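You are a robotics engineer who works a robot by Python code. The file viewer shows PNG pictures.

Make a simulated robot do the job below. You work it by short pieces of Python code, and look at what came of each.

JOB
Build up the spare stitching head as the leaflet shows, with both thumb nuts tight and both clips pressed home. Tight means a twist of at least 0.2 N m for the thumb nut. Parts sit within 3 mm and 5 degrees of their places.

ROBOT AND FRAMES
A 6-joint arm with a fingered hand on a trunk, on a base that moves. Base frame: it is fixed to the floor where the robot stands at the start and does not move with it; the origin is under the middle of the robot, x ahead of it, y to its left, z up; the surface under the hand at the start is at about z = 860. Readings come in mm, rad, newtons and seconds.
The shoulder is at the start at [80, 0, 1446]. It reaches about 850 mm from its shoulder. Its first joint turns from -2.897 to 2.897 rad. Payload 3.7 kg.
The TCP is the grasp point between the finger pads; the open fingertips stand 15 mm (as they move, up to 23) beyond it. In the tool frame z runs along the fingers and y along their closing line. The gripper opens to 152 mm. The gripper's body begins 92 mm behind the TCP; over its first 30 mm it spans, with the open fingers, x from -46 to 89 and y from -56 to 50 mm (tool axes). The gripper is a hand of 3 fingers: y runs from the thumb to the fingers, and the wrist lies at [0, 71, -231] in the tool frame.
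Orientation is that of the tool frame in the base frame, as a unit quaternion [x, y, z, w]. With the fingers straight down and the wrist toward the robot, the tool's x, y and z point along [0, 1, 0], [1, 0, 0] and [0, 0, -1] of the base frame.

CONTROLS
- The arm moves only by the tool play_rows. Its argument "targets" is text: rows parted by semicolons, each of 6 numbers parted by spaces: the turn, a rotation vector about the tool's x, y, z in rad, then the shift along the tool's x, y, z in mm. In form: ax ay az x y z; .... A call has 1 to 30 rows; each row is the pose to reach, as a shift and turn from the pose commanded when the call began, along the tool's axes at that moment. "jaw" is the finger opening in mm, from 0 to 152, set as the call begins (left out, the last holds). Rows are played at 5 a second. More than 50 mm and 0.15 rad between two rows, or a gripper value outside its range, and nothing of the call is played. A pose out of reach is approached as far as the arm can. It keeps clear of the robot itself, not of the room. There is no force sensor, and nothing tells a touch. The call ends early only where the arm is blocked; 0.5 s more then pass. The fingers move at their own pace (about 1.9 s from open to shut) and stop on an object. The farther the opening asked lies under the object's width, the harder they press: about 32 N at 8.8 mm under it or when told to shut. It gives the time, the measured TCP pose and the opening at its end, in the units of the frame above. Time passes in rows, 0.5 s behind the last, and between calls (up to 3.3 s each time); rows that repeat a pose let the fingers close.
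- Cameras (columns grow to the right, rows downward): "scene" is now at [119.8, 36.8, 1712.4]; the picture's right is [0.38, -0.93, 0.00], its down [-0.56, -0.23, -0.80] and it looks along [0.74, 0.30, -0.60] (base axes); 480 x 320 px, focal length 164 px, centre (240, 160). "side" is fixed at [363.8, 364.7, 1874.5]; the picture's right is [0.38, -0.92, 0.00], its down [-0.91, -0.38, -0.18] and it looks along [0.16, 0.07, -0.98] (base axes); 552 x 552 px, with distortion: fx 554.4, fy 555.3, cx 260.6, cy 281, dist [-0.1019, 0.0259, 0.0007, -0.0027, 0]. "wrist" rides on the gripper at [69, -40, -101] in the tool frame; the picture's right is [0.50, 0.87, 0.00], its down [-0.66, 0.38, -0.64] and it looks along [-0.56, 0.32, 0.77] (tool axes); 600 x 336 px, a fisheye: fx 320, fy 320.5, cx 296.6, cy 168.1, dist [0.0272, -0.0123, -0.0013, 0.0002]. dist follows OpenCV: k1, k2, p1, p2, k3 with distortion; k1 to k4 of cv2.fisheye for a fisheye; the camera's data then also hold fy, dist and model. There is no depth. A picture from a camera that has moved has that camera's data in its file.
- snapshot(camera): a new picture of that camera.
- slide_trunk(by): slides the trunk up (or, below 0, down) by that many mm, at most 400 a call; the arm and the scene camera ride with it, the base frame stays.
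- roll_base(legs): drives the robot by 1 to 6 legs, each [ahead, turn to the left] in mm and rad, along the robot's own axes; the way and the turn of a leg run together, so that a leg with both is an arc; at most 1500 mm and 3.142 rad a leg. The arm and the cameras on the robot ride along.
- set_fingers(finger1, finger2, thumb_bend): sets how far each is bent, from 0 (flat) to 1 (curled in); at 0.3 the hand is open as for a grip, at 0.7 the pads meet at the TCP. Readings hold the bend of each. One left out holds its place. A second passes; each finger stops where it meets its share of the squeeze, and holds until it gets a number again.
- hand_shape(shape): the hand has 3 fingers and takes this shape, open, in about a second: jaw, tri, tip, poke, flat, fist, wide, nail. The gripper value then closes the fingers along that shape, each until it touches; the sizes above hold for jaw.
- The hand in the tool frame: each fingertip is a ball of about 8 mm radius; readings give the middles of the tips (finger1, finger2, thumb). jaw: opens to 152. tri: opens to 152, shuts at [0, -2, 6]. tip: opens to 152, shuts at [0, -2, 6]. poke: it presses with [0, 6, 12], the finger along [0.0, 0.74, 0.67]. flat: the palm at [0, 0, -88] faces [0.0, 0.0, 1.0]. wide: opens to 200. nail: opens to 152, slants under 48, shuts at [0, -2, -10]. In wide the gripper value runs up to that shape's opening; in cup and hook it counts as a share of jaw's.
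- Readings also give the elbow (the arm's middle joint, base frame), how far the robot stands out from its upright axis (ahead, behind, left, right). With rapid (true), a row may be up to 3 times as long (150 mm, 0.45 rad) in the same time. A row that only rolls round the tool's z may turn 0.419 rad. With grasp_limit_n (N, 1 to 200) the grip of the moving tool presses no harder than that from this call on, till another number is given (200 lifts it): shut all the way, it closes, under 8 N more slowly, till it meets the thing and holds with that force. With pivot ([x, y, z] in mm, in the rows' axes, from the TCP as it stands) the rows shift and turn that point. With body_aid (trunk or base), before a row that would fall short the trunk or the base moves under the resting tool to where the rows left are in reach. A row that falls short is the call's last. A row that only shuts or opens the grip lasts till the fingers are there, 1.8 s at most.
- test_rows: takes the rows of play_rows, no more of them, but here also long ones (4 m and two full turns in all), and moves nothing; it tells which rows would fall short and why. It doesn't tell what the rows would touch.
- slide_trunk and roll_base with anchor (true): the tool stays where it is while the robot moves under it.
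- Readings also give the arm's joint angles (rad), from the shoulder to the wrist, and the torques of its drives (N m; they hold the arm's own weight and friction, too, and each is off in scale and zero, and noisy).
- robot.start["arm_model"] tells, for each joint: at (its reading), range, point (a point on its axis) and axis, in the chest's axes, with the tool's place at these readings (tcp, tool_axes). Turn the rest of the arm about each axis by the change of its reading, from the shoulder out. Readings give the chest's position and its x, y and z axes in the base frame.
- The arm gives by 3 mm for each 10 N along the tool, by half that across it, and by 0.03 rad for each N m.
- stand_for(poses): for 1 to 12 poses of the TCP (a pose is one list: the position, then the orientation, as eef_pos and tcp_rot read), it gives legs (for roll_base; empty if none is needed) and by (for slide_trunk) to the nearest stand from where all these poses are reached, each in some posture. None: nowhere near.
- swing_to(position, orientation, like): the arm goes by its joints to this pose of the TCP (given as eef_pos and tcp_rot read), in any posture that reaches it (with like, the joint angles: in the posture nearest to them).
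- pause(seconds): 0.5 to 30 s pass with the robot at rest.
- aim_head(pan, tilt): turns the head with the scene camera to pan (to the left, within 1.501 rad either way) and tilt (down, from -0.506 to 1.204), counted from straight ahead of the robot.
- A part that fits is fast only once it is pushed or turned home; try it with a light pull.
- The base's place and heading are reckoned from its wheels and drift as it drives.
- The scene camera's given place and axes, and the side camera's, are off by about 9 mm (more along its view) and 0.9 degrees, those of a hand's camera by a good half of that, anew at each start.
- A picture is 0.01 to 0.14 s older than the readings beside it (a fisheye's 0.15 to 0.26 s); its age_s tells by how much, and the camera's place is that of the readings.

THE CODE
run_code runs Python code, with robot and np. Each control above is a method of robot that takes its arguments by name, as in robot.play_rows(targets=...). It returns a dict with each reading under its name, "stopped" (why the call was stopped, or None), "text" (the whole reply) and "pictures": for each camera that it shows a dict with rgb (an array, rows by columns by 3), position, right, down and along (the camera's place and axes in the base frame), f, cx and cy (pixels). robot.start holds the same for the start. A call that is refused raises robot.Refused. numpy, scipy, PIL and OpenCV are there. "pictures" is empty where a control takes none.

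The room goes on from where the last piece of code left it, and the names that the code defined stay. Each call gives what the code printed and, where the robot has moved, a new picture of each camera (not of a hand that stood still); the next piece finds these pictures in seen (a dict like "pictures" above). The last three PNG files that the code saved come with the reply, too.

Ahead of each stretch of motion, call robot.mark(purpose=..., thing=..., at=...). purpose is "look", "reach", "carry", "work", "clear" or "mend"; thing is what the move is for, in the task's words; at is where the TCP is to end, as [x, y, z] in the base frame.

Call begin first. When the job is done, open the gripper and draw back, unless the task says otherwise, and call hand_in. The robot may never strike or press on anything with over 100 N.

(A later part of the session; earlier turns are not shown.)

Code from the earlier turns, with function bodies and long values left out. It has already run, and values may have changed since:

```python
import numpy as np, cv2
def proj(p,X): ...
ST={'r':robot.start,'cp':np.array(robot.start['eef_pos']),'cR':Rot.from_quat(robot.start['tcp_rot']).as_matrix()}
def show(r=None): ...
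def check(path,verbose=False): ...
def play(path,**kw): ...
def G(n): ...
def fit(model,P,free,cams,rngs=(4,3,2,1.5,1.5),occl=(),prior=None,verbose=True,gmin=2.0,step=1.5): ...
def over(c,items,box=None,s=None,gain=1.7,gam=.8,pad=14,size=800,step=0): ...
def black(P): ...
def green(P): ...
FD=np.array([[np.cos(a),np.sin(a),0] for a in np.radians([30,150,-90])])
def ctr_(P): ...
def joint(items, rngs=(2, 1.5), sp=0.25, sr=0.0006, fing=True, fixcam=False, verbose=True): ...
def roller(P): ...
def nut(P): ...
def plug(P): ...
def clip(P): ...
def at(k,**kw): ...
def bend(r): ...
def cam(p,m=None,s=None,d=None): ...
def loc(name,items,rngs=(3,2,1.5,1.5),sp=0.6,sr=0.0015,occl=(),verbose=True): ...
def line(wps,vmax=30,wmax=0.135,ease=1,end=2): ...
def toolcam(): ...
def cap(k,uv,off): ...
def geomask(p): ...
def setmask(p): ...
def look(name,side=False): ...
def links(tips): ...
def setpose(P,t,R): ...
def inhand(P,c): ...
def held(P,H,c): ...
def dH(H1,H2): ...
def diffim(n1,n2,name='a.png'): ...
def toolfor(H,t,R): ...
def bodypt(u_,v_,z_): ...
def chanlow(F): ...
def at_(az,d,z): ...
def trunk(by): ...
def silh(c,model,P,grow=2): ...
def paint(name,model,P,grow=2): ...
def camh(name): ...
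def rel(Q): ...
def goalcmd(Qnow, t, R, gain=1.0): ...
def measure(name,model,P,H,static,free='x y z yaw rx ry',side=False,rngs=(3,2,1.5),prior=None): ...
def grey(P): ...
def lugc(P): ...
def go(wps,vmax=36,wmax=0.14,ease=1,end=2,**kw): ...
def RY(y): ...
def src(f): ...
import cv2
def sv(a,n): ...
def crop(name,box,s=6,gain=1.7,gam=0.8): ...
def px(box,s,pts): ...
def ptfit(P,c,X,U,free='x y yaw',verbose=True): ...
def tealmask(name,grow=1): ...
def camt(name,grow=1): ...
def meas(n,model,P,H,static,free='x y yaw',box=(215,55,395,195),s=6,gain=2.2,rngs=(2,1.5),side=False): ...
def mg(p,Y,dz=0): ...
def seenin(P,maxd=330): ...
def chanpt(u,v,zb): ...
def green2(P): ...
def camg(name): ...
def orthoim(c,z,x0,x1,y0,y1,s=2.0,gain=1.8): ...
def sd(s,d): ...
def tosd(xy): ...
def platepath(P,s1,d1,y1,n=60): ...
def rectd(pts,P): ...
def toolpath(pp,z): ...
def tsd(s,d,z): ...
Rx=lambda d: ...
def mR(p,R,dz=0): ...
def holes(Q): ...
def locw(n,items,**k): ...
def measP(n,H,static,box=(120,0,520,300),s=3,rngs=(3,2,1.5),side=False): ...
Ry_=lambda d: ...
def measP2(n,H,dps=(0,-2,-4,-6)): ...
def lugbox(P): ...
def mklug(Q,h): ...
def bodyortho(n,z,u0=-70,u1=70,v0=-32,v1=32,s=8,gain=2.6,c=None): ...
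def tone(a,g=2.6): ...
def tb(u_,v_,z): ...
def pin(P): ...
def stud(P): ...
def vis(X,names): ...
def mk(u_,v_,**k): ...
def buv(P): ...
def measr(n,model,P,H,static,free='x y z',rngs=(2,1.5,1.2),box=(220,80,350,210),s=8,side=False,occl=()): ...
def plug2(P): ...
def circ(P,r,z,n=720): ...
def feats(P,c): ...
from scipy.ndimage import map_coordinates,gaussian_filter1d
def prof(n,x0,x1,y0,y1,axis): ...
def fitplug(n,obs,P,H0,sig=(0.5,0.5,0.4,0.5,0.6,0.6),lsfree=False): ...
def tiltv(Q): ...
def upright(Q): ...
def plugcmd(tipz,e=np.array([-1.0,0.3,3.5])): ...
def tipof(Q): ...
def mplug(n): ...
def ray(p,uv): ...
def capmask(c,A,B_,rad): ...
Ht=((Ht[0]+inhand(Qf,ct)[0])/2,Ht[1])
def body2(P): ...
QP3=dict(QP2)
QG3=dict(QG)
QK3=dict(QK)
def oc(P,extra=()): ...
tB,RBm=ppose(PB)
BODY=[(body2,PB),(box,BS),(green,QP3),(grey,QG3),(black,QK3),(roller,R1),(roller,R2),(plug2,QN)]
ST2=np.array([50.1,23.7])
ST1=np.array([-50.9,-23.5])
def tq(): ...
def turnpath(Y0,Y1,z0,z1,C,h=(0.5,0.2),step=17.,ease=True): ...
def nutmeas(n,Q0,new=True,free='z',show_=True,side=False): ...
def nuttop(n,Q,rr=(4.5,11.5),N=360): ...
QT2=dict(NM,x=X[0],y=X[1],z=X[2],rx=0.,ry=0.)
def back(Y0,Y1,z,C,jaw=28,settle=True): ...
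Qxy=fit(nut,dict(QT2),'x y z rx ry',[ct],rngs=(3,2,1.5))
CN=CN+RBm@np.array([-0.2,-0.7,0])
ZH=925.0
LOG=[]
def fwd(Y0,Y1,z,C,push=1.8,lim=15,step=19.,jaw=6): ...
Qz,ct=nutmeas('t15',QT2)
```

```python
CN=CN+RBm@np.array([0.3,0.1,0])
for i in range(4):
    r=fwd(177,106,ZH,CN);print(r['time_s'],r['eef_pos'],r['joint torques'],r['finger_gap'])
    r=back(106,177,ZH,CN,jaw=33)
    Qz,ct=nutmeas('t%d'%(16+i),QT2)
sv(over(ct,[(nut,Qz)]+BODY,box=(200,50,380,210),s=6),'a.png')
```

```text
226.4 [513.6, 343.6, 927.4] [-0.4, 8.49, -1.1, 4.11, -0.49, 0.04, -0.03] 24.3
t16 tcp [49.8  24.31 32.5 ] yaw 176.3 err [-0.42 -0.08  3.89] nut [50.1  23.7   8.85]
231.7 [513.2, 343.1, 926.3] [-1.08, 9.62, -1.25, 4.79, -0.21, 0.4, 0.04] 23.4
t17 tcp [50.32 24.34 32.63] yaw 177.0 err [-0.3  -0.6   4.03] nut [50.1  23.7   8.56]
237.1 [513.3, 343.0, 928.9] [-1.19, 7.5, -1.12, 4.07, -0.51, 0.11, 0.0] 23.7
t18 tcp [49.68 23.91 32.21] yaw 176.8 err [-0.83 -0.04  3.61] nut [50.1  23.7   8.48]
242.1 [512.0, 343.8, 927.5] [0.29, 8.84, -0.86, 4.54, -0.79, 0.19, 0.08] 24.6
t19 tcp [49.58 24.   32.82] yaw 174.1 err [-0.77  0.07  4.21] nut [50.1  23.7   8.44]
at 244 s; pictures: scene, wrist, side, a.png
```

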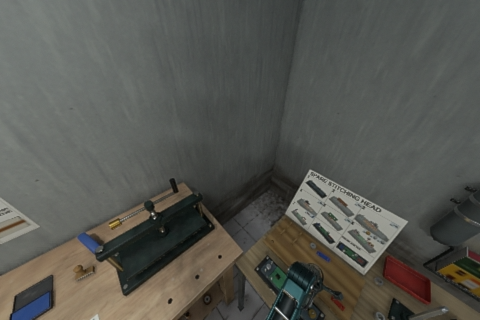

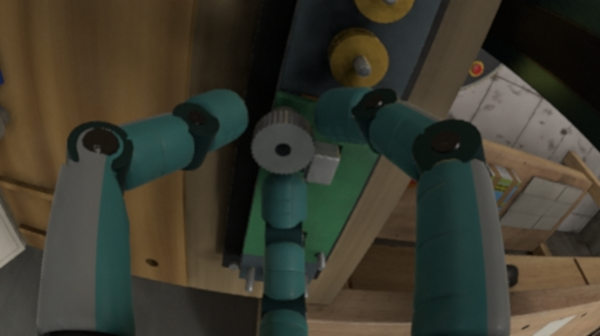

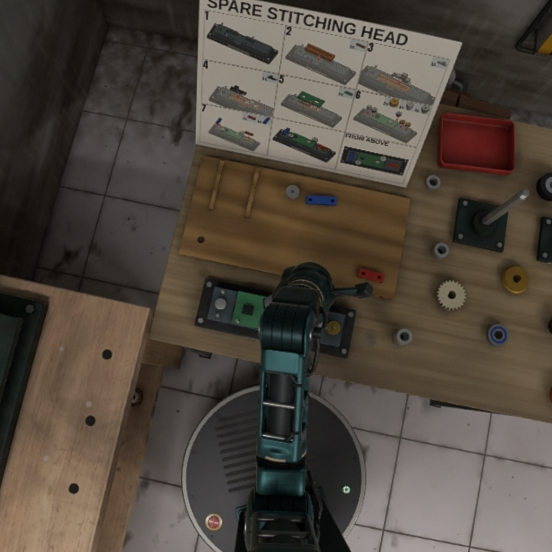

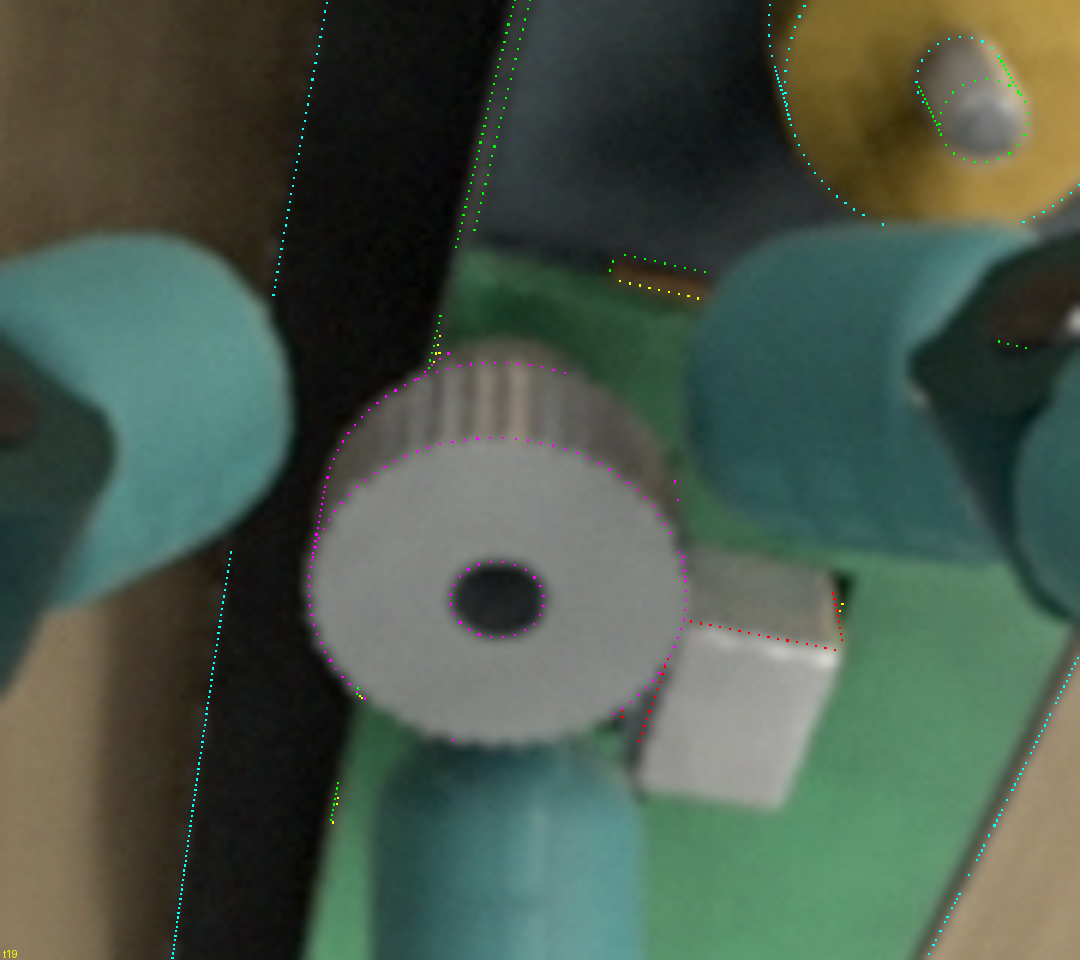

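```python
def obst(extra=()):
    # points on the surfaces of things that stand up from the body (body frame)
    P=[]
    def cyl(u_,v_,r,z0,z1,nm):
        for z in np.linspace(z0,z1,6):
            for a in np.linspace(0,2*np.pi,24,endpoint=False):
                for rr in ((r,) if z<z1 else (r,r*0.6,0)): P.append((u_+rr*np.cos(a),v_+rr*np.sin(a),z,nm))
    def bx(u0,u1,v0,v1,z,nm):
        for a in np.linspace(u0,u1,max(3,int((u1-u0)/1.5))):
            for b in np.linspace(v0,v1,max(3,int((v1-v0)/1.5))): P.append((a,b,z,nm))
    for u_,nm in((87.05,'r1'),(117.55,'r2')): cyl(u_,0,3,12,20.6,nm);cyl(u_,0,12,6,12.1,'roller')
    for v_,nm in((21.1,'la'),(-21.1,'lb')): cyl(-87.07,v_,3,5,19.8,nm)
    cyl(-87.07,0,10,5,10.4,'plug');bx(23,41.3,-6.9,6.9,14.7,'glug');bx(-45,-29,-6.9,6.9,14.7,'klug');bx(-61,61,-29,29,4.8,'plate')
    for e in extra: cyl(*e)
    return np.array([p[:3] for p in P],float),np.array([p[3] for p in P])
def clear(p,R,rm,OB,zt=6.):
    # p: actual TCP (base); returns least clearance of the three fingers
    O,nm=OB;O=O@RBm.T+tB;best=(99,'',-1)
    for k in range(3):
        r_=np.broadcast_to(rm,3)[k];A=p+R@(FD[k]*(r_+5.3)+[0,0,zt]);B_=p+R@(FD[k]*(r_+15)+[0,0,-13]);d=B_-A
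        t=np.clip((O-A)@d/(d@d),0,1);dist=np.linalg.norm(O-A-t[:,None]*d,axis=1)-10.4;i=dist.argmin()
        if dist[i]<best[0]: best=(round(float(dist[i]),1),str(nm[i]),k)
    return best
def hula(Y,Rb=29.6,Dp=22.0,phi=30.,n=3):
    # offsets of the hand (base xy) that roll each fingertip clockwise along the nut
    out=[]
    for th in (Y+60,Y+180,Y+300)[::-1][::-1]:
        pass
    best=None
    for order in ((60,300,180),(60,180,300)):
        o=[]
        for a in order:
            th=np.radians(Y+a);e=np.array([np.cos(th),np.sin(th)])
            for f in np.radians(np.linspace(phi,-phi,n+1)): o.append(Dp*np.array([np.cos(th+f),np.sin(th+f)])-Rb*e)
        o=np.array(o);L=np.linalg.norm(np.diff(np.vstack([o,o[:1]]),axis=0),axis=1).sum()
        if best is None or L<best[0]: best=(L,o)
    return best[1]
OB2=obst([(ST1[0],ST1[1],3,5,15.5,'st1')])
for Y in (130,140,150,160):
    o=hula(Y);S=bodypt(*ST2,32.6)
    cl=[clear(S+np.r_[d,0],RY(Y),24.3,OB2) for d in o];print(Y,sorted(cl)[:3],[c_ for c_ in sorted(cl) if c_[1]!='glug'][:1],min(mg(S+np.r_[d,-4],Y) for d in o))
print(np.round(o,1),np.round(np.linalg.norm(np.diff(np.vstack([o,o[:1]]),axis=0),axis=1),1))
```

```text
130 [(1.5, 'glug', 0), (1.5, 'glug', 0), (1.5, 'glug', 0)] [(7.6, 'roller', 0)] 0.29
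140 [(1.5, 'glug', 0), (1.6, 'glug', 0), (2.6, 'glug', 0)] [(5.5, 'roller', 0)] 0.39
150 [(2.0, 'glug', 0), (2.4, 'glug', 0), (3.4, 'glug', 1)] [(3.4, 'r1', 0)] 0.49
160 [(1.7, 'glug', 1), (2.6, 'r1', 0), (2.8, 'r1', 0)] [(2.6, 'r1', 0)] 0.53
[[ 15.2  -1.6]
 [  8.5   2.2]
 [  3.6   8. ]
 [  1.   15.2]
 [ -6.1  13.9]
 [ -6.1   6.3]
 [ -8.8  -0.9]
 [-13.7  -6.7]
 [ -9.  -12.3]
 [ -2.4  -8.5]
 [  5.1  -7.2]
 [ 12.7  -8.5]] [7.6 7.6 7.6 7.3 7.6 7.6 7.6 7.3 7.6 7.6 7.6 7.3]
at 244 s; pictures: none, as the robot has not moved
```

```python
r=fwd(177,140,ZH,CN)
def spin(Y,C,z,arcs,Rb=29.6,Dp=22.0,phi=30.,jaw=33,lead=()):
    o=hula(Y,Rb,Dp,phi);R=RY(Y);pz=np.r_[C[:2],z]
    seq=[(o[1]+o[2])/2*0.9]+[o[i%12] for i in range(2,4*arcs)]
    path=list(lead)+[(pz+np.r_[d,0],R) for d in seq]+[(pz+np.r_[seq[-1]*0.45,0],R),(pz,R),(pz,R)]
    assert check(path)>0;return play(path,jaw=jaw)
pz=np.r_[CN[:2],ZH]
r=spin(140,CN,ZH,6,lead=[(pz-[0,0,1.0],RY(140)),(pz,RY(140))]);show();tq()
Qz,ct=nutmeas('t20',QT2)
sv(over(ct,[(nut,Qz)]+BODY,box=(200,50,380,210),s=6),'a.png')
```

```text
t 253.5 stopped None p [514.9 342.2 929. ] yaw 139.9 tilt 0.3 err [ 0.78 -0.93  4.  ] [-0.26  0.01 -0.1 ] gap 34.0 bend [0.62, 0.61, 0.61] tips [[20.6, 12.3, 6.6], [-20.9, 12.7, 5.8], [0.4, -25.0, 5.9]] q [0.162, 0.005, 0.0, 1.93, -0.635, -1.604, -2.112] chest [131.0, 213.5, 1439.6]
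torques [-0.52, 7.06, -0.92, 5.1, -0.43, 0.25, 0.03]
t20 tcp [50.87 24.26 32.11] yaw 139.7 err [-0.27 -1.15  3.51] nut [50.1  23.7   7.59]
at 253 s; pictures: scene, wrist, side, a.png
```

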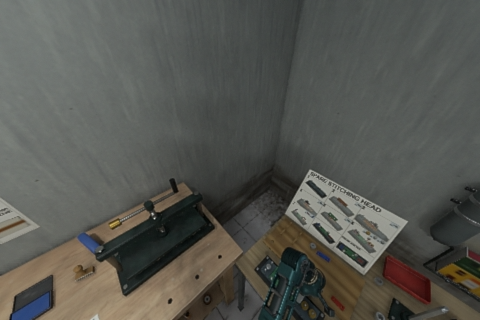

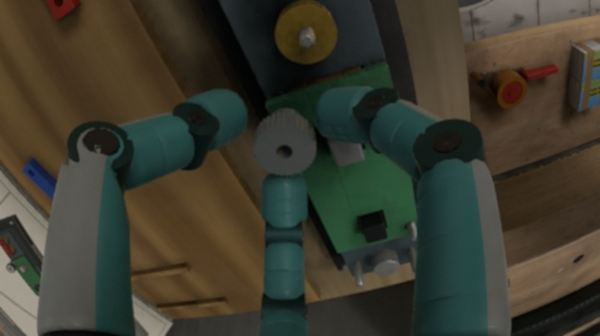

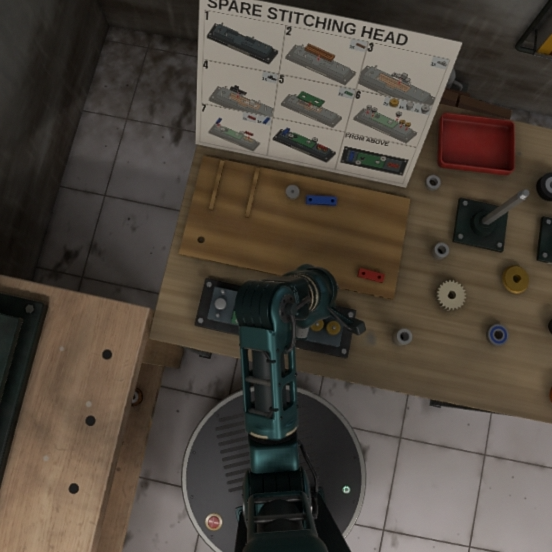

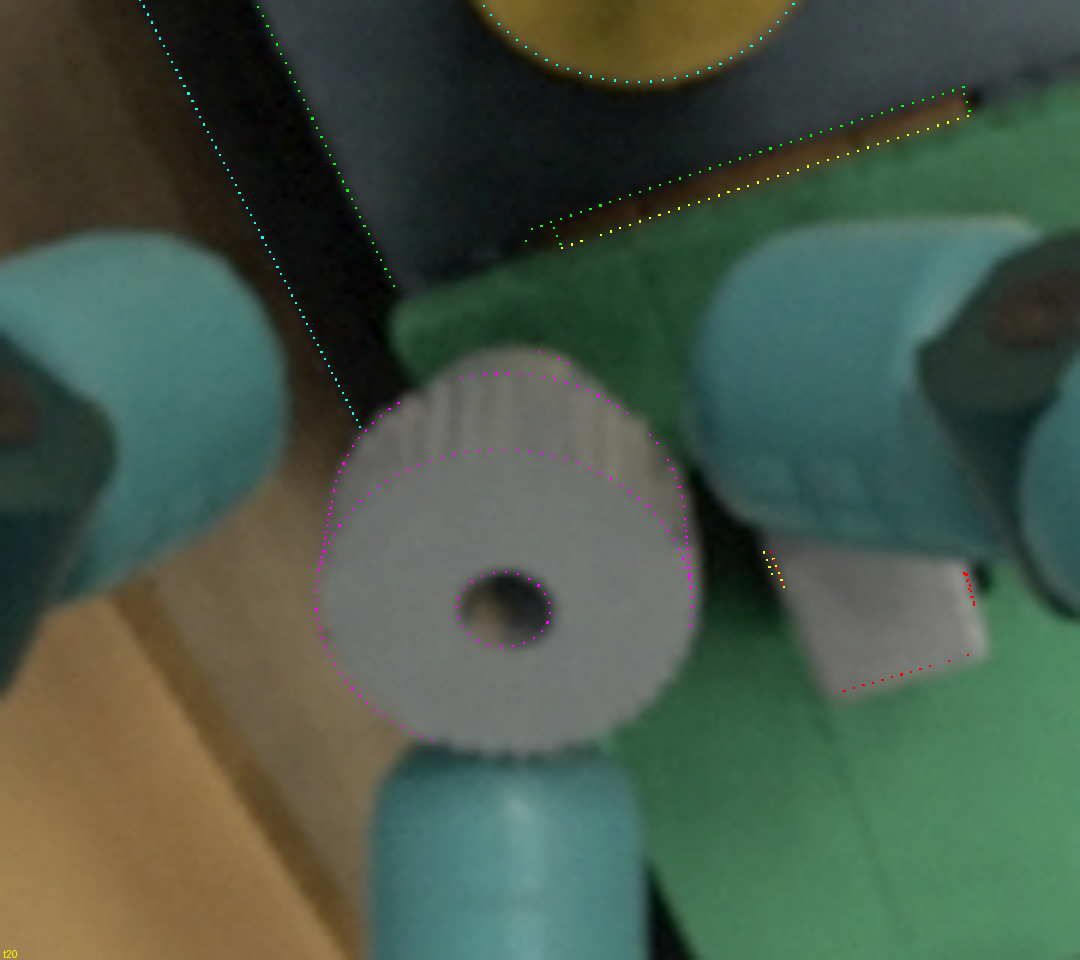

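```python
CN=CN+RBm@np.array([-0.3,-0.2,0])
r=spin(140,CN,ZH,6,Dp=21.4);show();tq()
Qz,ct=nutmeas('t21',QT2)
sv(over(ct,[(nut,Qz)]+BODY,box=(200,50,380,210),s=6),'a.png')
```

```text
t 258.8 stopped None p [511.7 343.4 930.3] yaw 139.9 tilt 0.3 err [-2.17  0.01  5.3 ] [-0.31 -0.15 -0.1 ] gap 32.7 bend [0.61, 0.62, 0.61] tips [[20.6, 12.3, 6.6], [-19.7, 12.0, 6.4], [0.4, -25.0, 5.9]] q [0.161, 0.005, 0.0, 1.932, -0.637, -1.607, -2.112] chest [130.4, 213.8, 1439.6]
torques [-1.26, 6.35, -1.08, 6.14, -0.42, 0.34, 0.07]
t21 tcp [52.05 25.57 32.73] yaw 139.7 err [ 1.48 -2.33  4.12] nut [50.1 23.7  7.6]
at 259 s; pictures: scene, wrist, side, a.png
```

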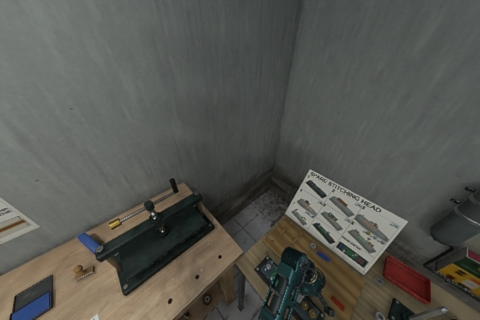

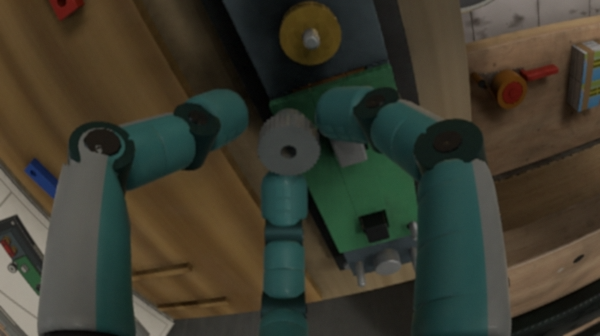

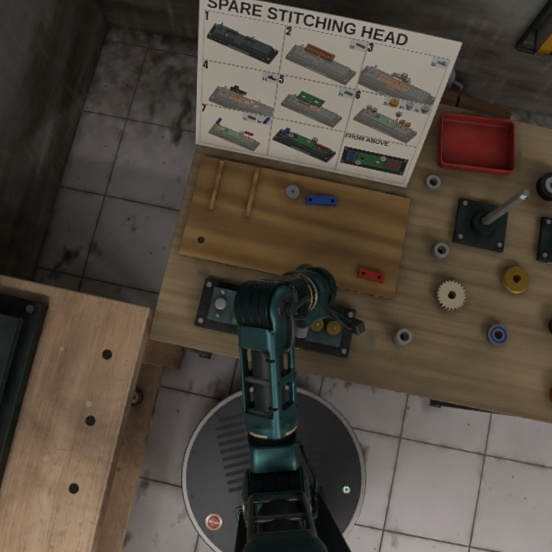

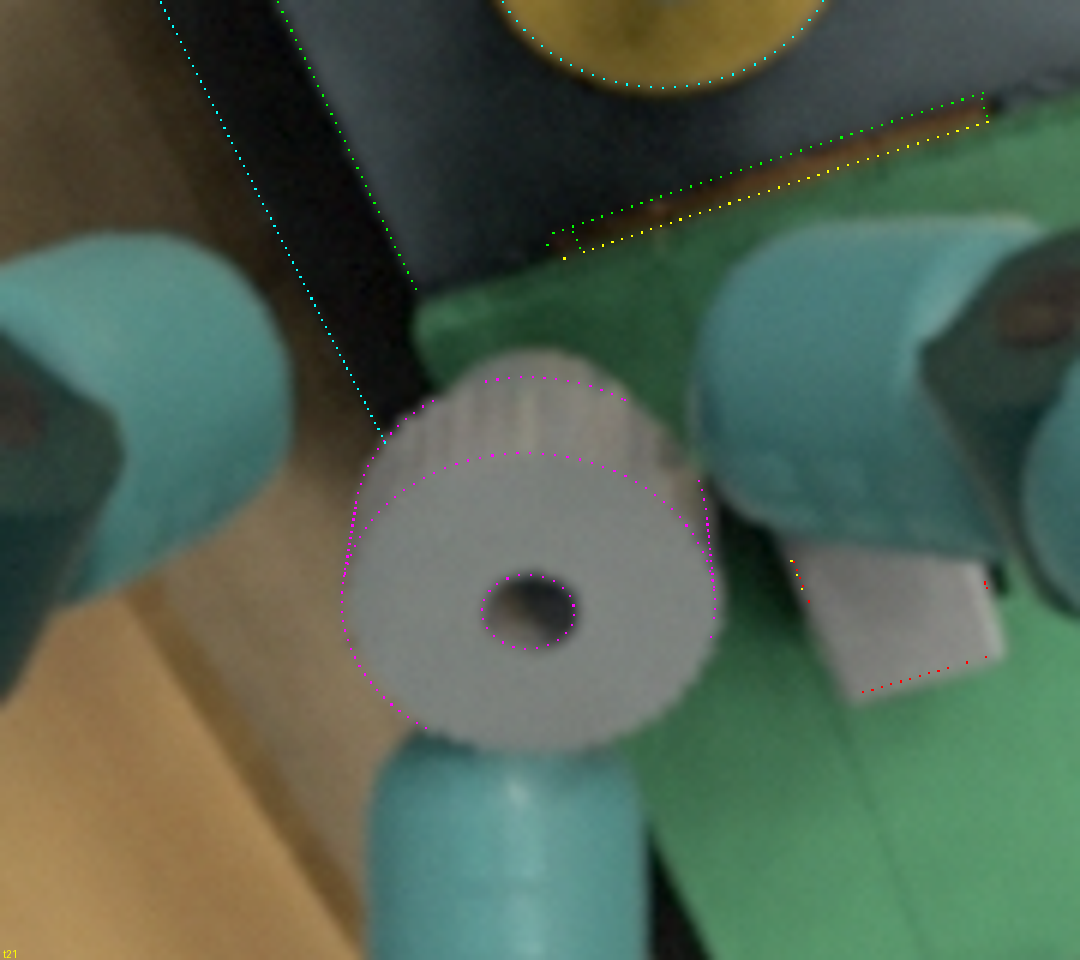

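```python
def knurl(n,Q):
    c=cam(n);Qf=fit(nut,dict(Q),'x y',[camt(n)],rngs=(3,2,1.5),verbose=False);t=ctr_(Qf);d=c['position']-t;a0=np.degrees(np.arctan2(d[1],d[0]))
    A=np.arange(round(a0)-42,round(a0)+42,0.5);a=np.radians(A);zs=np.linspace(Q['h1']+2,Q['H']-1.8,9)
    X=t+np.stack([Q['r']*np.cos(a)+0*zs[:,None],Q['r']*np.sin(a)+0*zs[:,None],zs[:,None]+0*a],-1);U=proj(c,X.reshape(-1,3))
    g=G(n)['rgb'].astype(float).mean(2);v=map_coordinates(g,[U[:,1],U[:,0]],order=3).reshape(len(zs),-1).mean(0);v=v/gaussian_filter1d(v,14)-1
    # outline of the top on the far side
    A2=np.arange(round(a0)+110,round(a0)+250,0.5);a=np.radians(A2);rs=np.linspace(Q['r']-0.5,Q['r']+0.7,5)
    X=t+np.stack([rs[:,None]*np.cos(a),rs[:,None]*np.sin(a),Q['H']+0*rs[:,None]*a],-1);U=proj(c,X.reshape(-1,3))
    rgb=G(n)['rgb'].astype(float);w=map_coordinates(rgb[...,0],[U[:,1],U[:,0]],order=3).reshape(len(rs),-1).mean(0);w=w-gaussian_filter1d(w,12)
    return A,v,A2,w,a0
def spec(A,v,Ns=range(24,49)):
    win=np.hanning(len(A));return {N:(v*win*np.exp(-1j*N*np.radians(A))).sum()/win.sum() for N in Ns}
W=1200;img=np.full((900,W,3),255,np.uint8)
for j,n in enumerate(['t14','t15','t16','t17','t18','t19','t20','t21']):
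    Q=dict(QT2);Q['z']=tB[2]+(8.7 if j<6 else 7.6)
    A,v,A2,w,a0=knurl(n,Q);s=spec(A,v);s2=spec(A2,w);N=max(s,key=lambda k:abs(s[k]));N2_=max(s2,key=lambda k:abs(s2[k]))
    print(n,'a0 %.1f'%a0,'best N',N,N2_,'| N=36 side amp %.3f ph %.0f'%(abs(s[36]),np.degrees(np.angle(s[36]))),'| rim amp %.2f ph %.0f'%(abs(s2[36]),np.degrees(np.angle(s2[36]))))
    pts_=np.c_[((A%360)-210)*8,60+110*j-v*300].astype(np.int32);cv2.polylines(img,[pts_],False,(0,0,0),1)
sv(img,'a.png');sv(np.hstack([crop('t20',(250,95,325,180),9,2.8),crop('t21',(250,95,325,180),9,2.8)]),'b.png')
```

```text
t14 a0 -66.3 best N 34 36 | N=36 side amp 0.039 ph 134 | rim amp 1.20 ph 3
t15 a0 -67.2 best N 35 36 | N=36 side amp 0.040 ph -44 | rim amp 1.87 ph 172
t16 a0 -66.9 best N 36 36 | N=36 side amp 0.037 ph 140 | rim amp 1.49 ph 5
t17 a0 -66.6 best N 33 36 | N=36 side amp 0.031 ph 109 | rim amp 1.74 ph -23
t18 a0 -66.5 best N 33 36 | N=36 side amp 0.043 ph -45 | rim amp 1.50 ph -164
t19 a0 -69.6 best N 35 36 | N=36 side amp 0.059 ph 121 | rim amp 1.59 ph -5
t20 a0 -103.7 best N 32 37 | N=36 side amp 0.011 ph 13 | rim amp 0.98 ph -81
t21 a0 -102.5 best N 36 36 | N=36 side amp 0.012 ph -16 | rim amp 0.85 ph -114
at 259 s; pictures: a.png, b.png
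```

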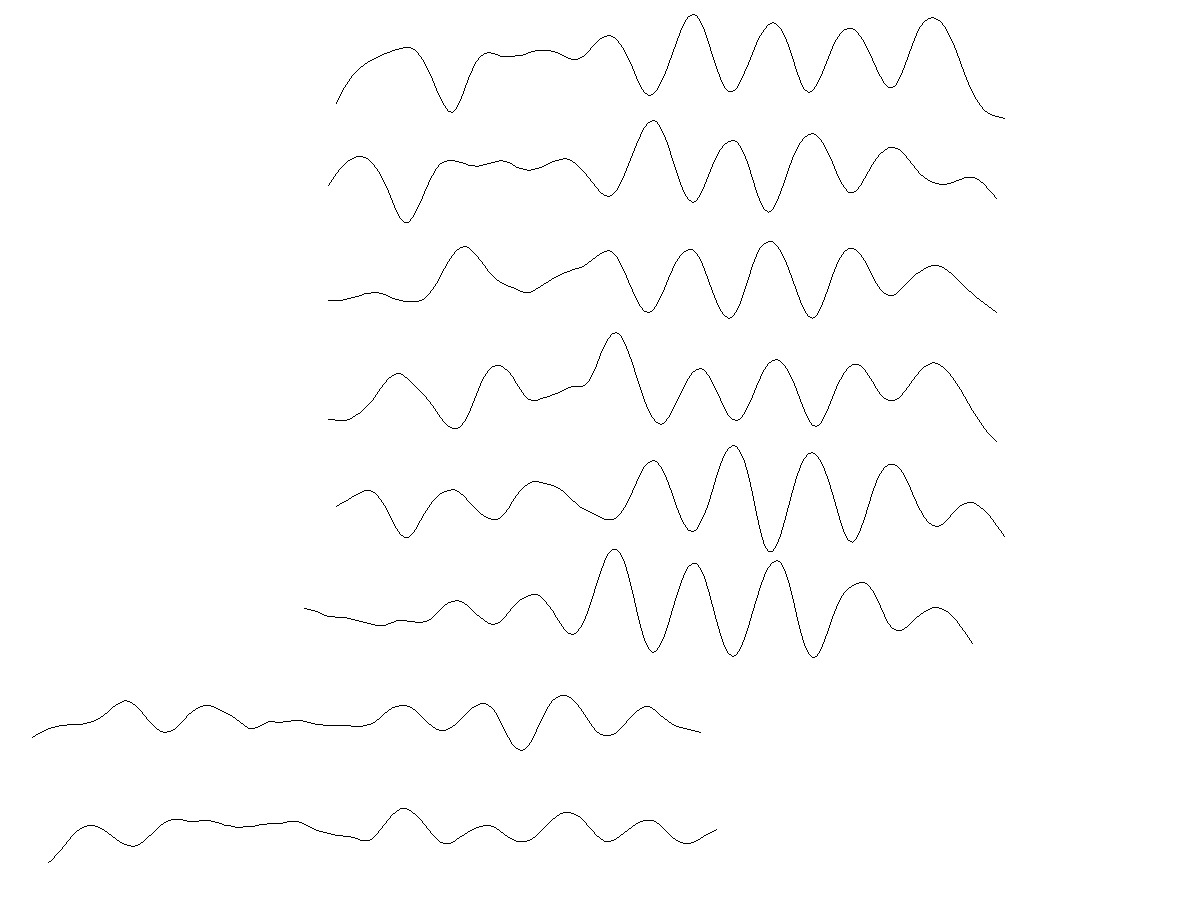

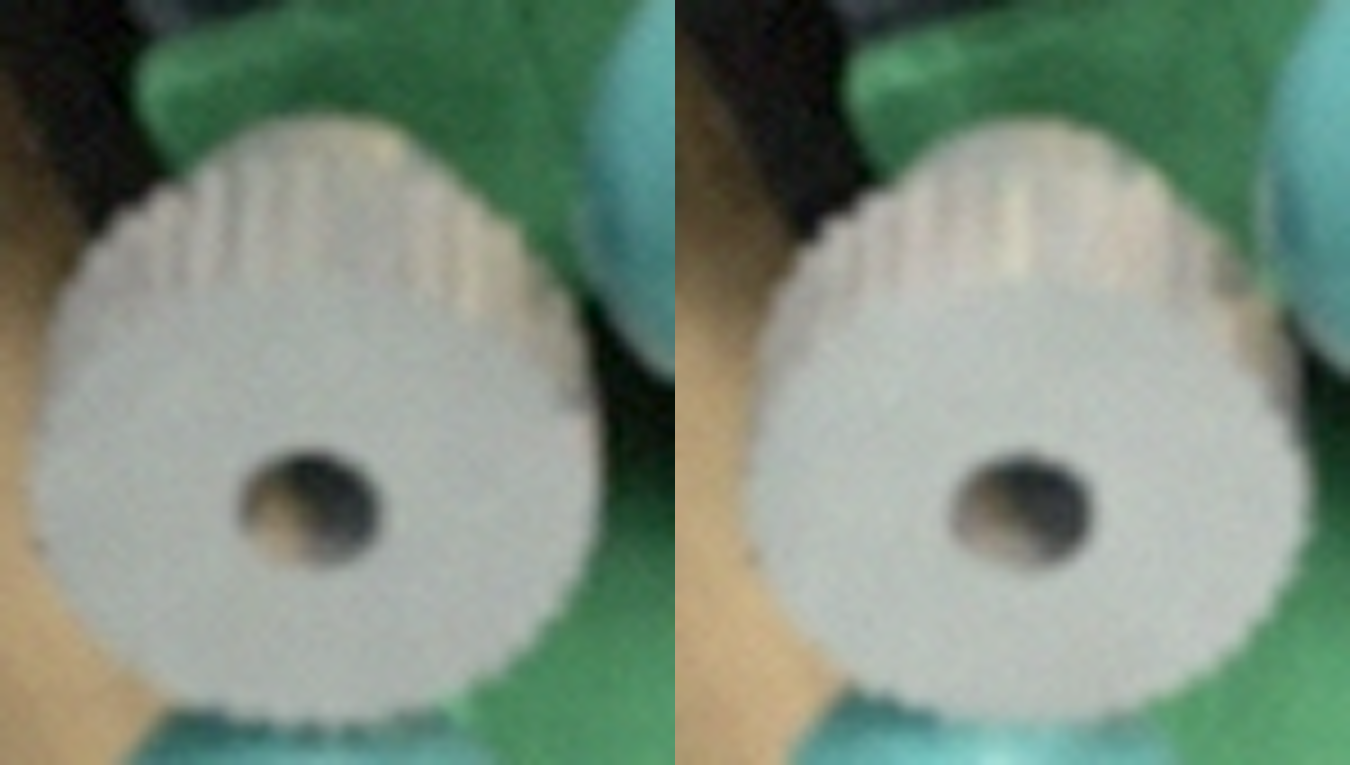

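```python
def phase(n,Q):
    A,v,A2,w,a0=knurl(n,Q);s=spec(A,v,[36])[36];s2=spec(A2,w,[36])[36]
    print(n,'side %.3f %.1f | rim %.2f %.1f (deg of nut, mod 10)'%(abs(s),-np.degrees(np.angle(s))/36%10,abs(s2),-np.degrees(np.angle(s2))/36%10))
QT2['z']=tB[2]+7.6
pz=np.r_[CN[:2],ZH]
r=play([(pz,RY(140))],jaw=6,grasp_limit_n=15);show();tq()
Qz,ct=nutmeas('t22',QT2);phase('t21',QT2);phase('t22',QT2)
r=play([(pz-[0,0,1],RY(Y)) for Y in (137,131,124,118,115,115)]);show();tq()
Qz,ct=nutmeas('t23',QT2);phase('t23',QT2)
sv(np.hstack([crop('t22',(240,95,330,185),8,2.8),crop('t23',(240,95,330,185),8,2.8)]),'b.png')
```

```text
t 260.5 stopped None p [513.5 342.7 930.1] yaw 139.9 tilt 0.3 err [-0.37 -0.69  5.1 ] [-0.26  0.01 -0.1 ] gap 23.4 bend [0.65, 0.65, 0.64] tips [[16.2, 9.8, 5.1], [-15.7, 8.5, 4.6], [0.0, -18.0, 6.4]] q [0.161, 0.007, 0.0, 1.929, -0.635, -1.607, -2.112] chest [131.1, 213.5, 1439.5]
torques [-1.49, 9.71, -0.63, 7.16, -0.46, 0.83, 0.09]
t22 tcp [49.68 24.56 31.84] yaw 139.7 err [ 0.05 -0.18  3.24] nut [50.1  23.7   7.64]
t21 side 0.012 0.5 | rim 0.85 3.2 (deg of nut, mod 10)
t22 side 0.016 3.8 | rim 0.24 4.0 (deg of nut, mod 10)
t 262.4 stopped None p [514.6 343.4 928.6] yaw 114.8 tilt 0.4 err [0.73 0.01 4.6 ] [-0.29 -0.3  -0.18] gap 23.4 bend [0.65, 0.65, 0.64] tips [[16.5, 8.6, 4.8], [-15.7, 8.5, 4.6], [0.0, -18.0, 6.4]] q [0.141, 0.087, 0.0, 1.829, -0.74, -1.861, -1.761] chest [130.1, 212.9, 1439.7]
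torques [-0.98, 7.32, -1.02, 5.1, -0.13, 0.04, -0.09]
t23 tcp [49.94 24.63 31.36] yaw 114.6 err [ 0.17 -0.42  3.76] nut [50.1  23.7   7.42]
t23 side 0.032 5.2 | rim 0.81 1.8 (deg of nut, mod 10)
at 262 s; pictures: scene, wrist, side, b.png
```

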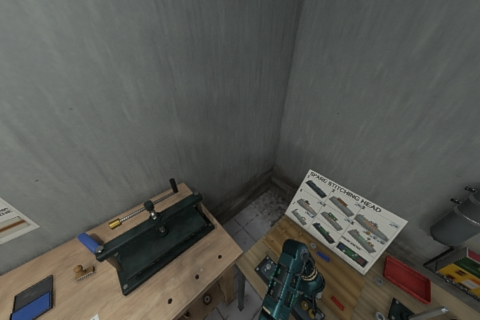

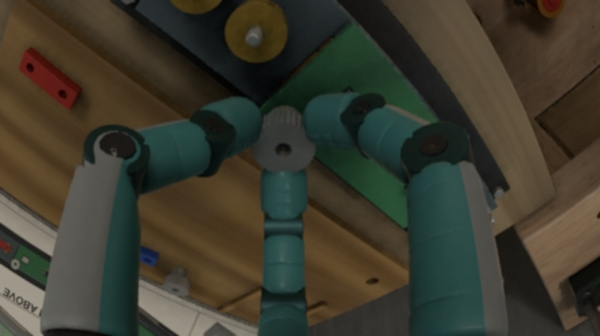

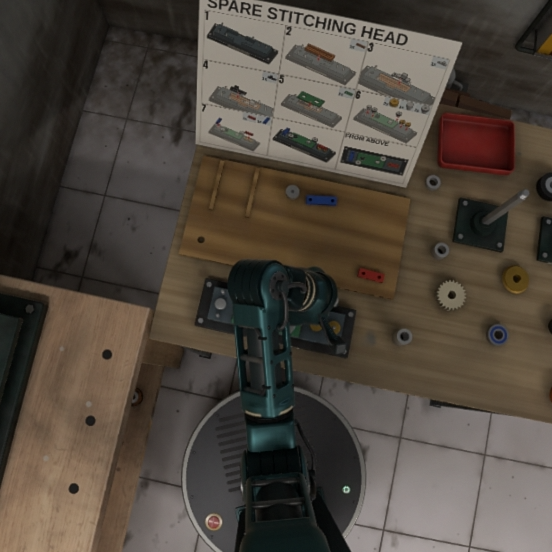

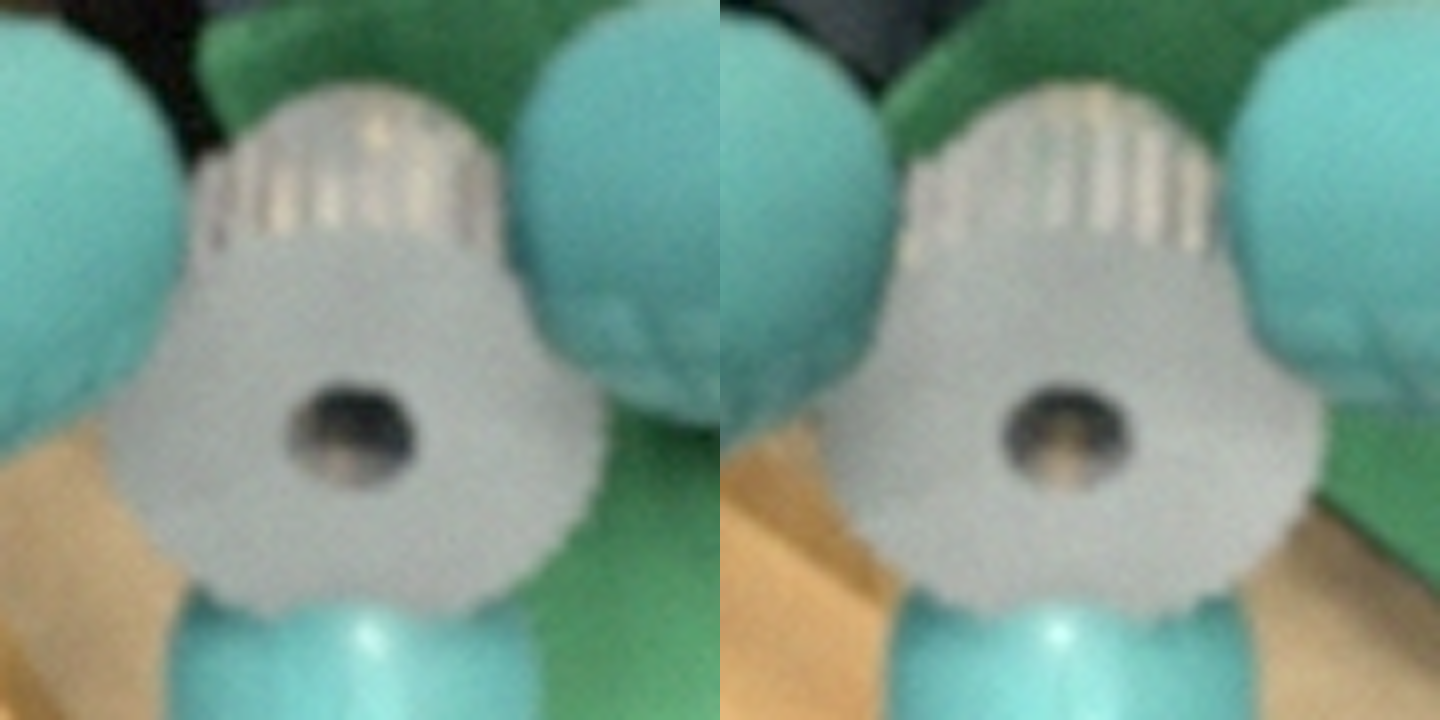

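```python
CN=CN+RBm@np.array([0.1,-0.5,0]);pz=np.r_[CN[:2],ZH]
lead=[(pz-[0,0,0.7],RY(115)),(pz,RY(120)),(pz,RY(133)),(pz,RY(140))]
def spin(Y,C,z,arcs,Rb=29.6,Dp=22.0,phi=30.,jaw=33,lead=()):
    o=hula(Y,Rb,Dp,phi);R=RY(Y);pz=np.r_[C[:2],z]
    seq=[(o[1]+o[2])/2*0.9]+[o[i%12] for i in range(2,4*arcs)]
    path=list(lead)+[(pz+np.r_[d,0],R) for d in seq]+[(pz+np.r_[seq[-1]*0.35,0],R),(pz,R),(pz,R)]
    assert check(path)>0;return play(path,jaw=jaw)
r=spin(140,CN,ZH,6,Dp=19.6,lead=lead);show();tq()
ST2=np.array([50.1,23.45]);X=bodypt(*ST2,7.2);QT2.update(x=X[0],y=X[1],z=X[2])
for n in ('t19','t20','t22','t23'): nutmeas(n,QT2,new=False)
Qz,ct=nutmeas('t24',QT2)
sv(over(ct,[(nut,Qz)]+BODY,box=(200,50,380,210),s=6),'a.png')
```

```text
t 269.5 stopped None p [511.2 344.2 929.5] yaw 139.6 tilt 0.3 err [-2.19  1.    4.5 ] [-0.26  0.01 -0.35] gap 32.6 bend [0.61, 0.62, 0.61] tips [[20.6, 12.0, 5.7], [-20.0, 11.4, 5.8], [0.3, -25.3, 6.1]] q [0.157, 0.003, 0.0, 1.934, -0.637, -1.613, -2.11] chest [130.0, 212.4, 1440.0]
torques [-0.27, 6.6, -1.37, 5.15, -0.33, 0.38, -0.16]
t19 tcp [49.59 24.   32.82] yaw 174.1 err [-0.04 -0.    4.21] nut [50.1  23.45  8.37]
t20 tcp [50.87 24.26 32.11] yaw 139.7 err [ 0.45 -1.21  3.51] nut [50.1  23.45  7.73]
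t22 tcp [49.68 24.55 31.84] yaw 139.7 err [0.52 0.01 3.24] nut [50.1  23.45  7.81]
t23 tcp [49.94 24.63 31.37] yaw 114.6 err [ 0.64 -0.23  2.76] nut [50.1  23.45  7.64]
t24 tcp [49.42 22.87 32.68] yaw 139.6 err [-1.18 -0.05  4.08] nut [50.1  23.45  6.79]
at 270 s; pictures: scene, wrist, side, a.png
```

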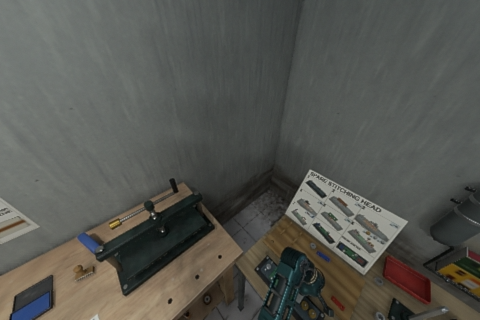

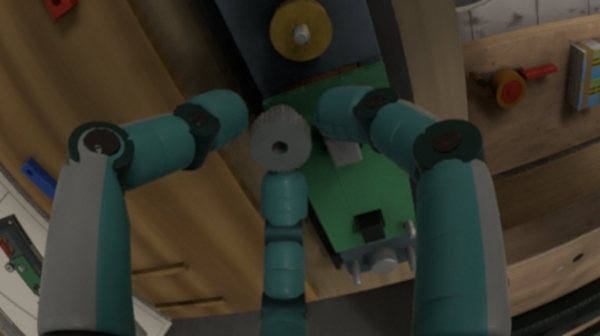

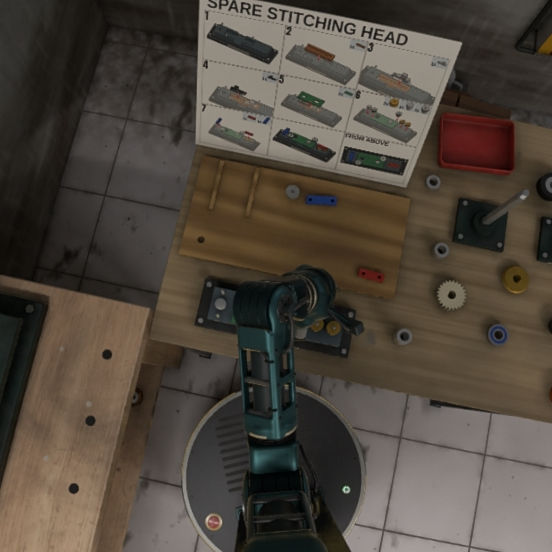

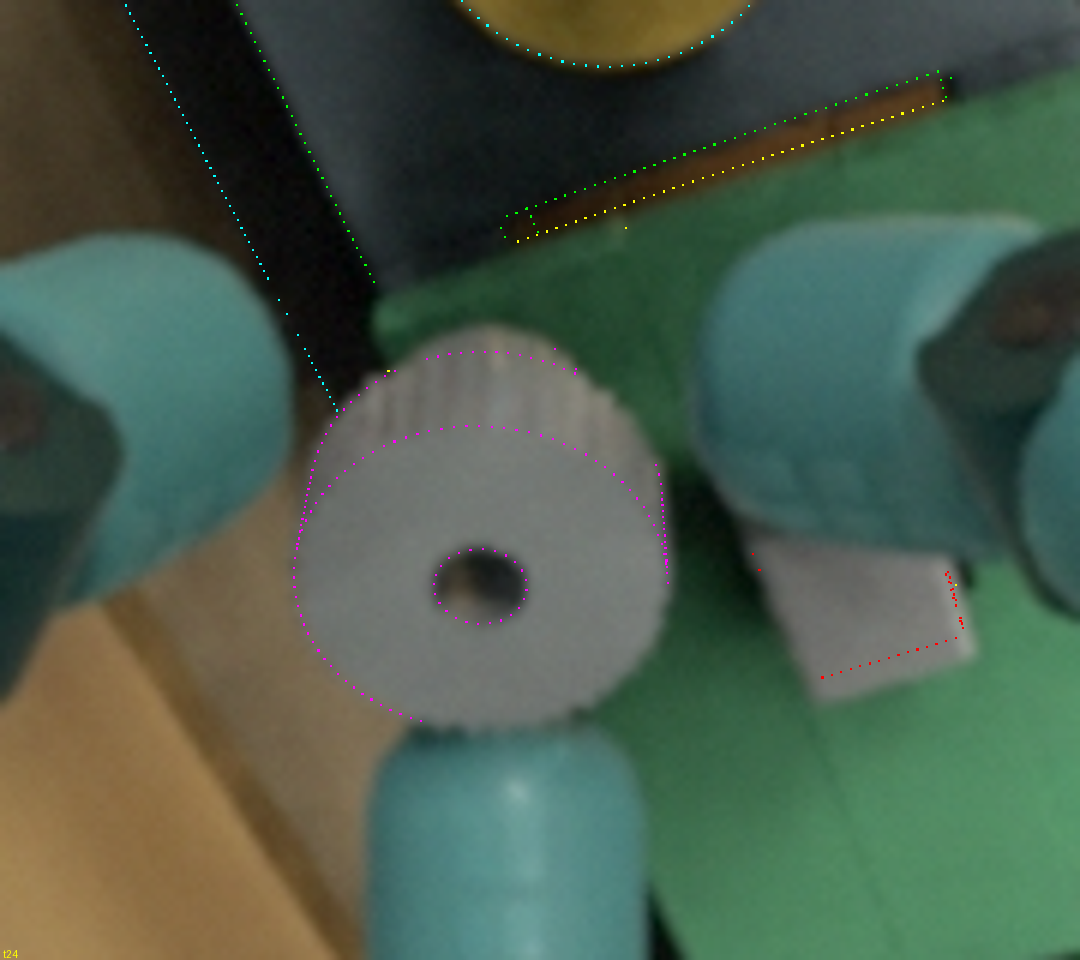

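```python
q=fit(grey,dict(QG3),'x y',[camg('t24')],rngs=(5,3,2,1.5),occl=[(green,QP3),(nut,Qz)]);print(rel(QG3)[0],rel(q)[0])
for Y in (148,153,158):
    o=hula(Y,Dp=22.5,phi=27);S=bodypt(*ST2,32.9)
    cl=[clear(S+np.r_[d,0],RY(Y),24.3,OB2,zt=7.5) for d in o];print(Y,sorted(cl)[:4])
QG3.update(q)
ZH=925.3;pz=np.r_[CN[:2],ZH]
r=spin(153,CN,ZH,6,Dp=19.6,phi=27,lead=[(pz,RY(146)),(pz,RY(153))]);show();tq()
QT2['z']=tB[2]+6.0
Qz,ct=nutmeas('t25',QT2)
sv(over(ct,[(nut,Qz)]+BODY,box=(200,50,380,210),s=6),'a.png')
```

```text
grey x=484.39(0.17) y=369.45(0.29) | [('t24', 10, 0.17)]
[21.24  0.56 -8.35] [18.51  0.27 -8.35]
148 [(0.9, 'glug', 0), (1.5, 'glug', 0), (3.6, 'glug', 1), (3.8, 'roller', 0)]
153 [(2.0, 'glug', 0), (2.2, 'glug', 1), (2.4, 'glug', 0), (3.1, 'r1', 0)]
158 [(1.1, 'glug', 1), (2.5, 'glug', 1), (2.5, 'r1', 0), (3.2, 'r1', 0)]
t 275.3 stopped None p [512.  344.  930.5] yaw 152.7 tilt 0.2 err [-1.39  0.8   5.2 ] [-0.16  0.04 -0.33] gap 32.2 bend [0.62, 0.63, 0.61] tips [[20.6, 12.0, 5.7], [-20.5, 11.4, 4.5], [0.3, -25.3, 6.1]] q [0.19, -0.033, 0.0, 1.976, -0.536, -1.484, -2.314] chest [129.9, 212.4, 1440.0]
torques [-0.7, 6.16, -0.88, 5.63, -0.22, 0.4, -0.14]
t25 tcp [50.18 23.83 32.94] yaw 152.7 err [-0.1  -0.62  4.03] nut [50.1  23.45  6.39]
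at 275 s; pictures: scene, wrist, side, a.png
```

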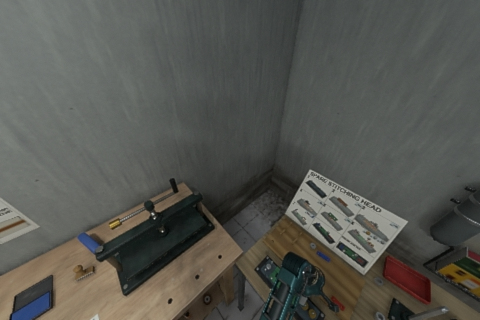

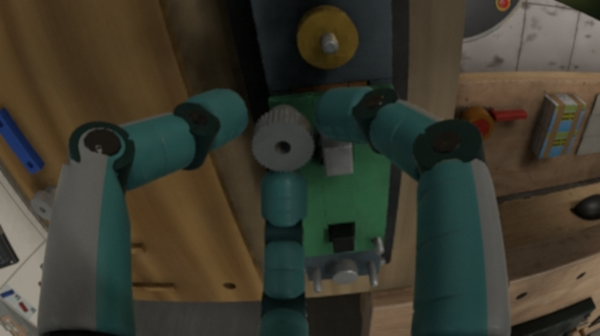

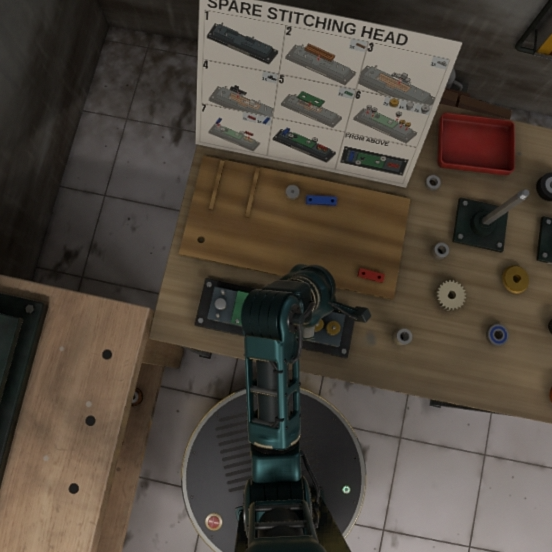

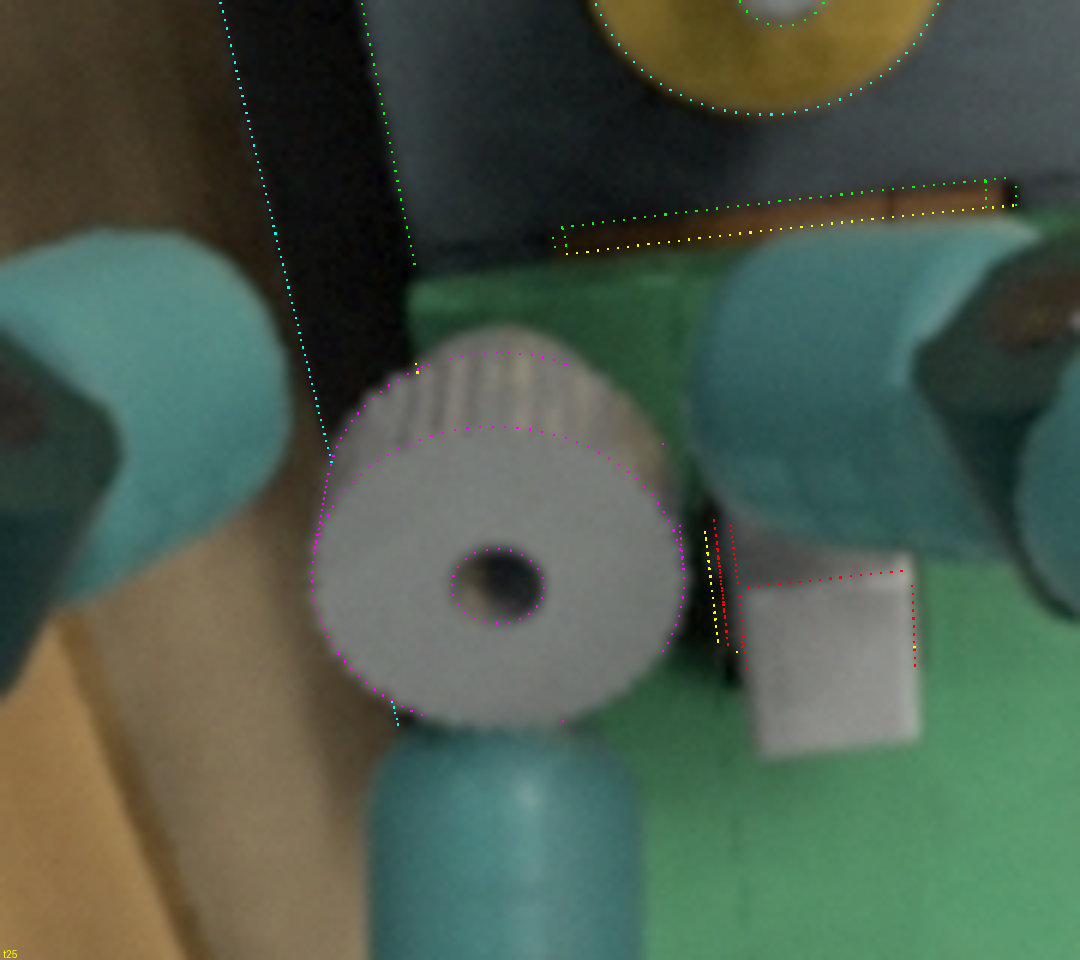

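```python
q=fit(grey,dict(QG3),'x y',[camg('t25')],rngs=(3,2,1.5),occl=[(green,QP3),(nut,Qz)]);print(rel(q)[0]);QG3.update(q)
q=fit(green,dict(QP3),'x y yaw',[camg('t25')],rngs=(3,2,1.5),occl=[(grey,QG3),(nut,Qz),(black,QK3)]);print(rel(QP3)[0],rel(q)[0]);QP3.update(q)
q=fit(black,dict(QK3),'x y',[camg('t25')],rngs=(3,2,1.5),occl=[(green,QP3),(nut,Qz)]);print(rel(QK3)[0],rel(q)[0]);QK3.update(q)
ZH=924.8
r=spin(153,CN,ZH,6,Dp=18.4,phi=31);show();tq()
QT2['z']=tB[2]+5.6
Qz,ct=nutmeas('t26',QT2)
sv(over(ct,[(nut,Qz)]+BODY,box=(200,50,400,290),s=4.5),'a.png')
```

```text
grey x=483.50(0.13) y=369.33(0.17) | [('t25', 47, 0.5)]
[18.46 -0.62 -8.35]
green x=480.97(0.07) y=388.71(0.08) yaw=100.49(0.09) | [('t25', 215, 0.22)]
[-0.29  0.61  0.49] [-1.05  0.41  0.49]
black x=475.63(0.11) y=417.18(0.20) | [('t25', 64, 0.2)]
[-28.14   0.15  -8.48] [-30.01   0.32  -8.48]
t 281.0 stopped None p [512.4 343.7 930.5] yaw 152.7 tilt 0.2 err [-0.99  0.5   5.7 ] [-0.16  0.04 -0.33] gap 33.2 bend [0.61, 0.64, 0.61] tips [[20.6, 12.0, 5.7], [-17.8, 11.7, 5.1], [0.3, -25.3, 6.1]] q [0.192, -0.033, 0.0, 1.976, -0.534, -1.484, -2.316] chest [130.2, 212.3, 1440.0]
torques [-0.62, 6.48, -1.03, 5.54, -0.27, 0.36, -0.05]
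t26 tcp [49.81 23.93 33.07] yaw 152.7 err [-0.07 -0.24  4.66] nut [50.1  23.45  5.6 ]
at 281 s; pictures: scene, wrist, side, a.png
```

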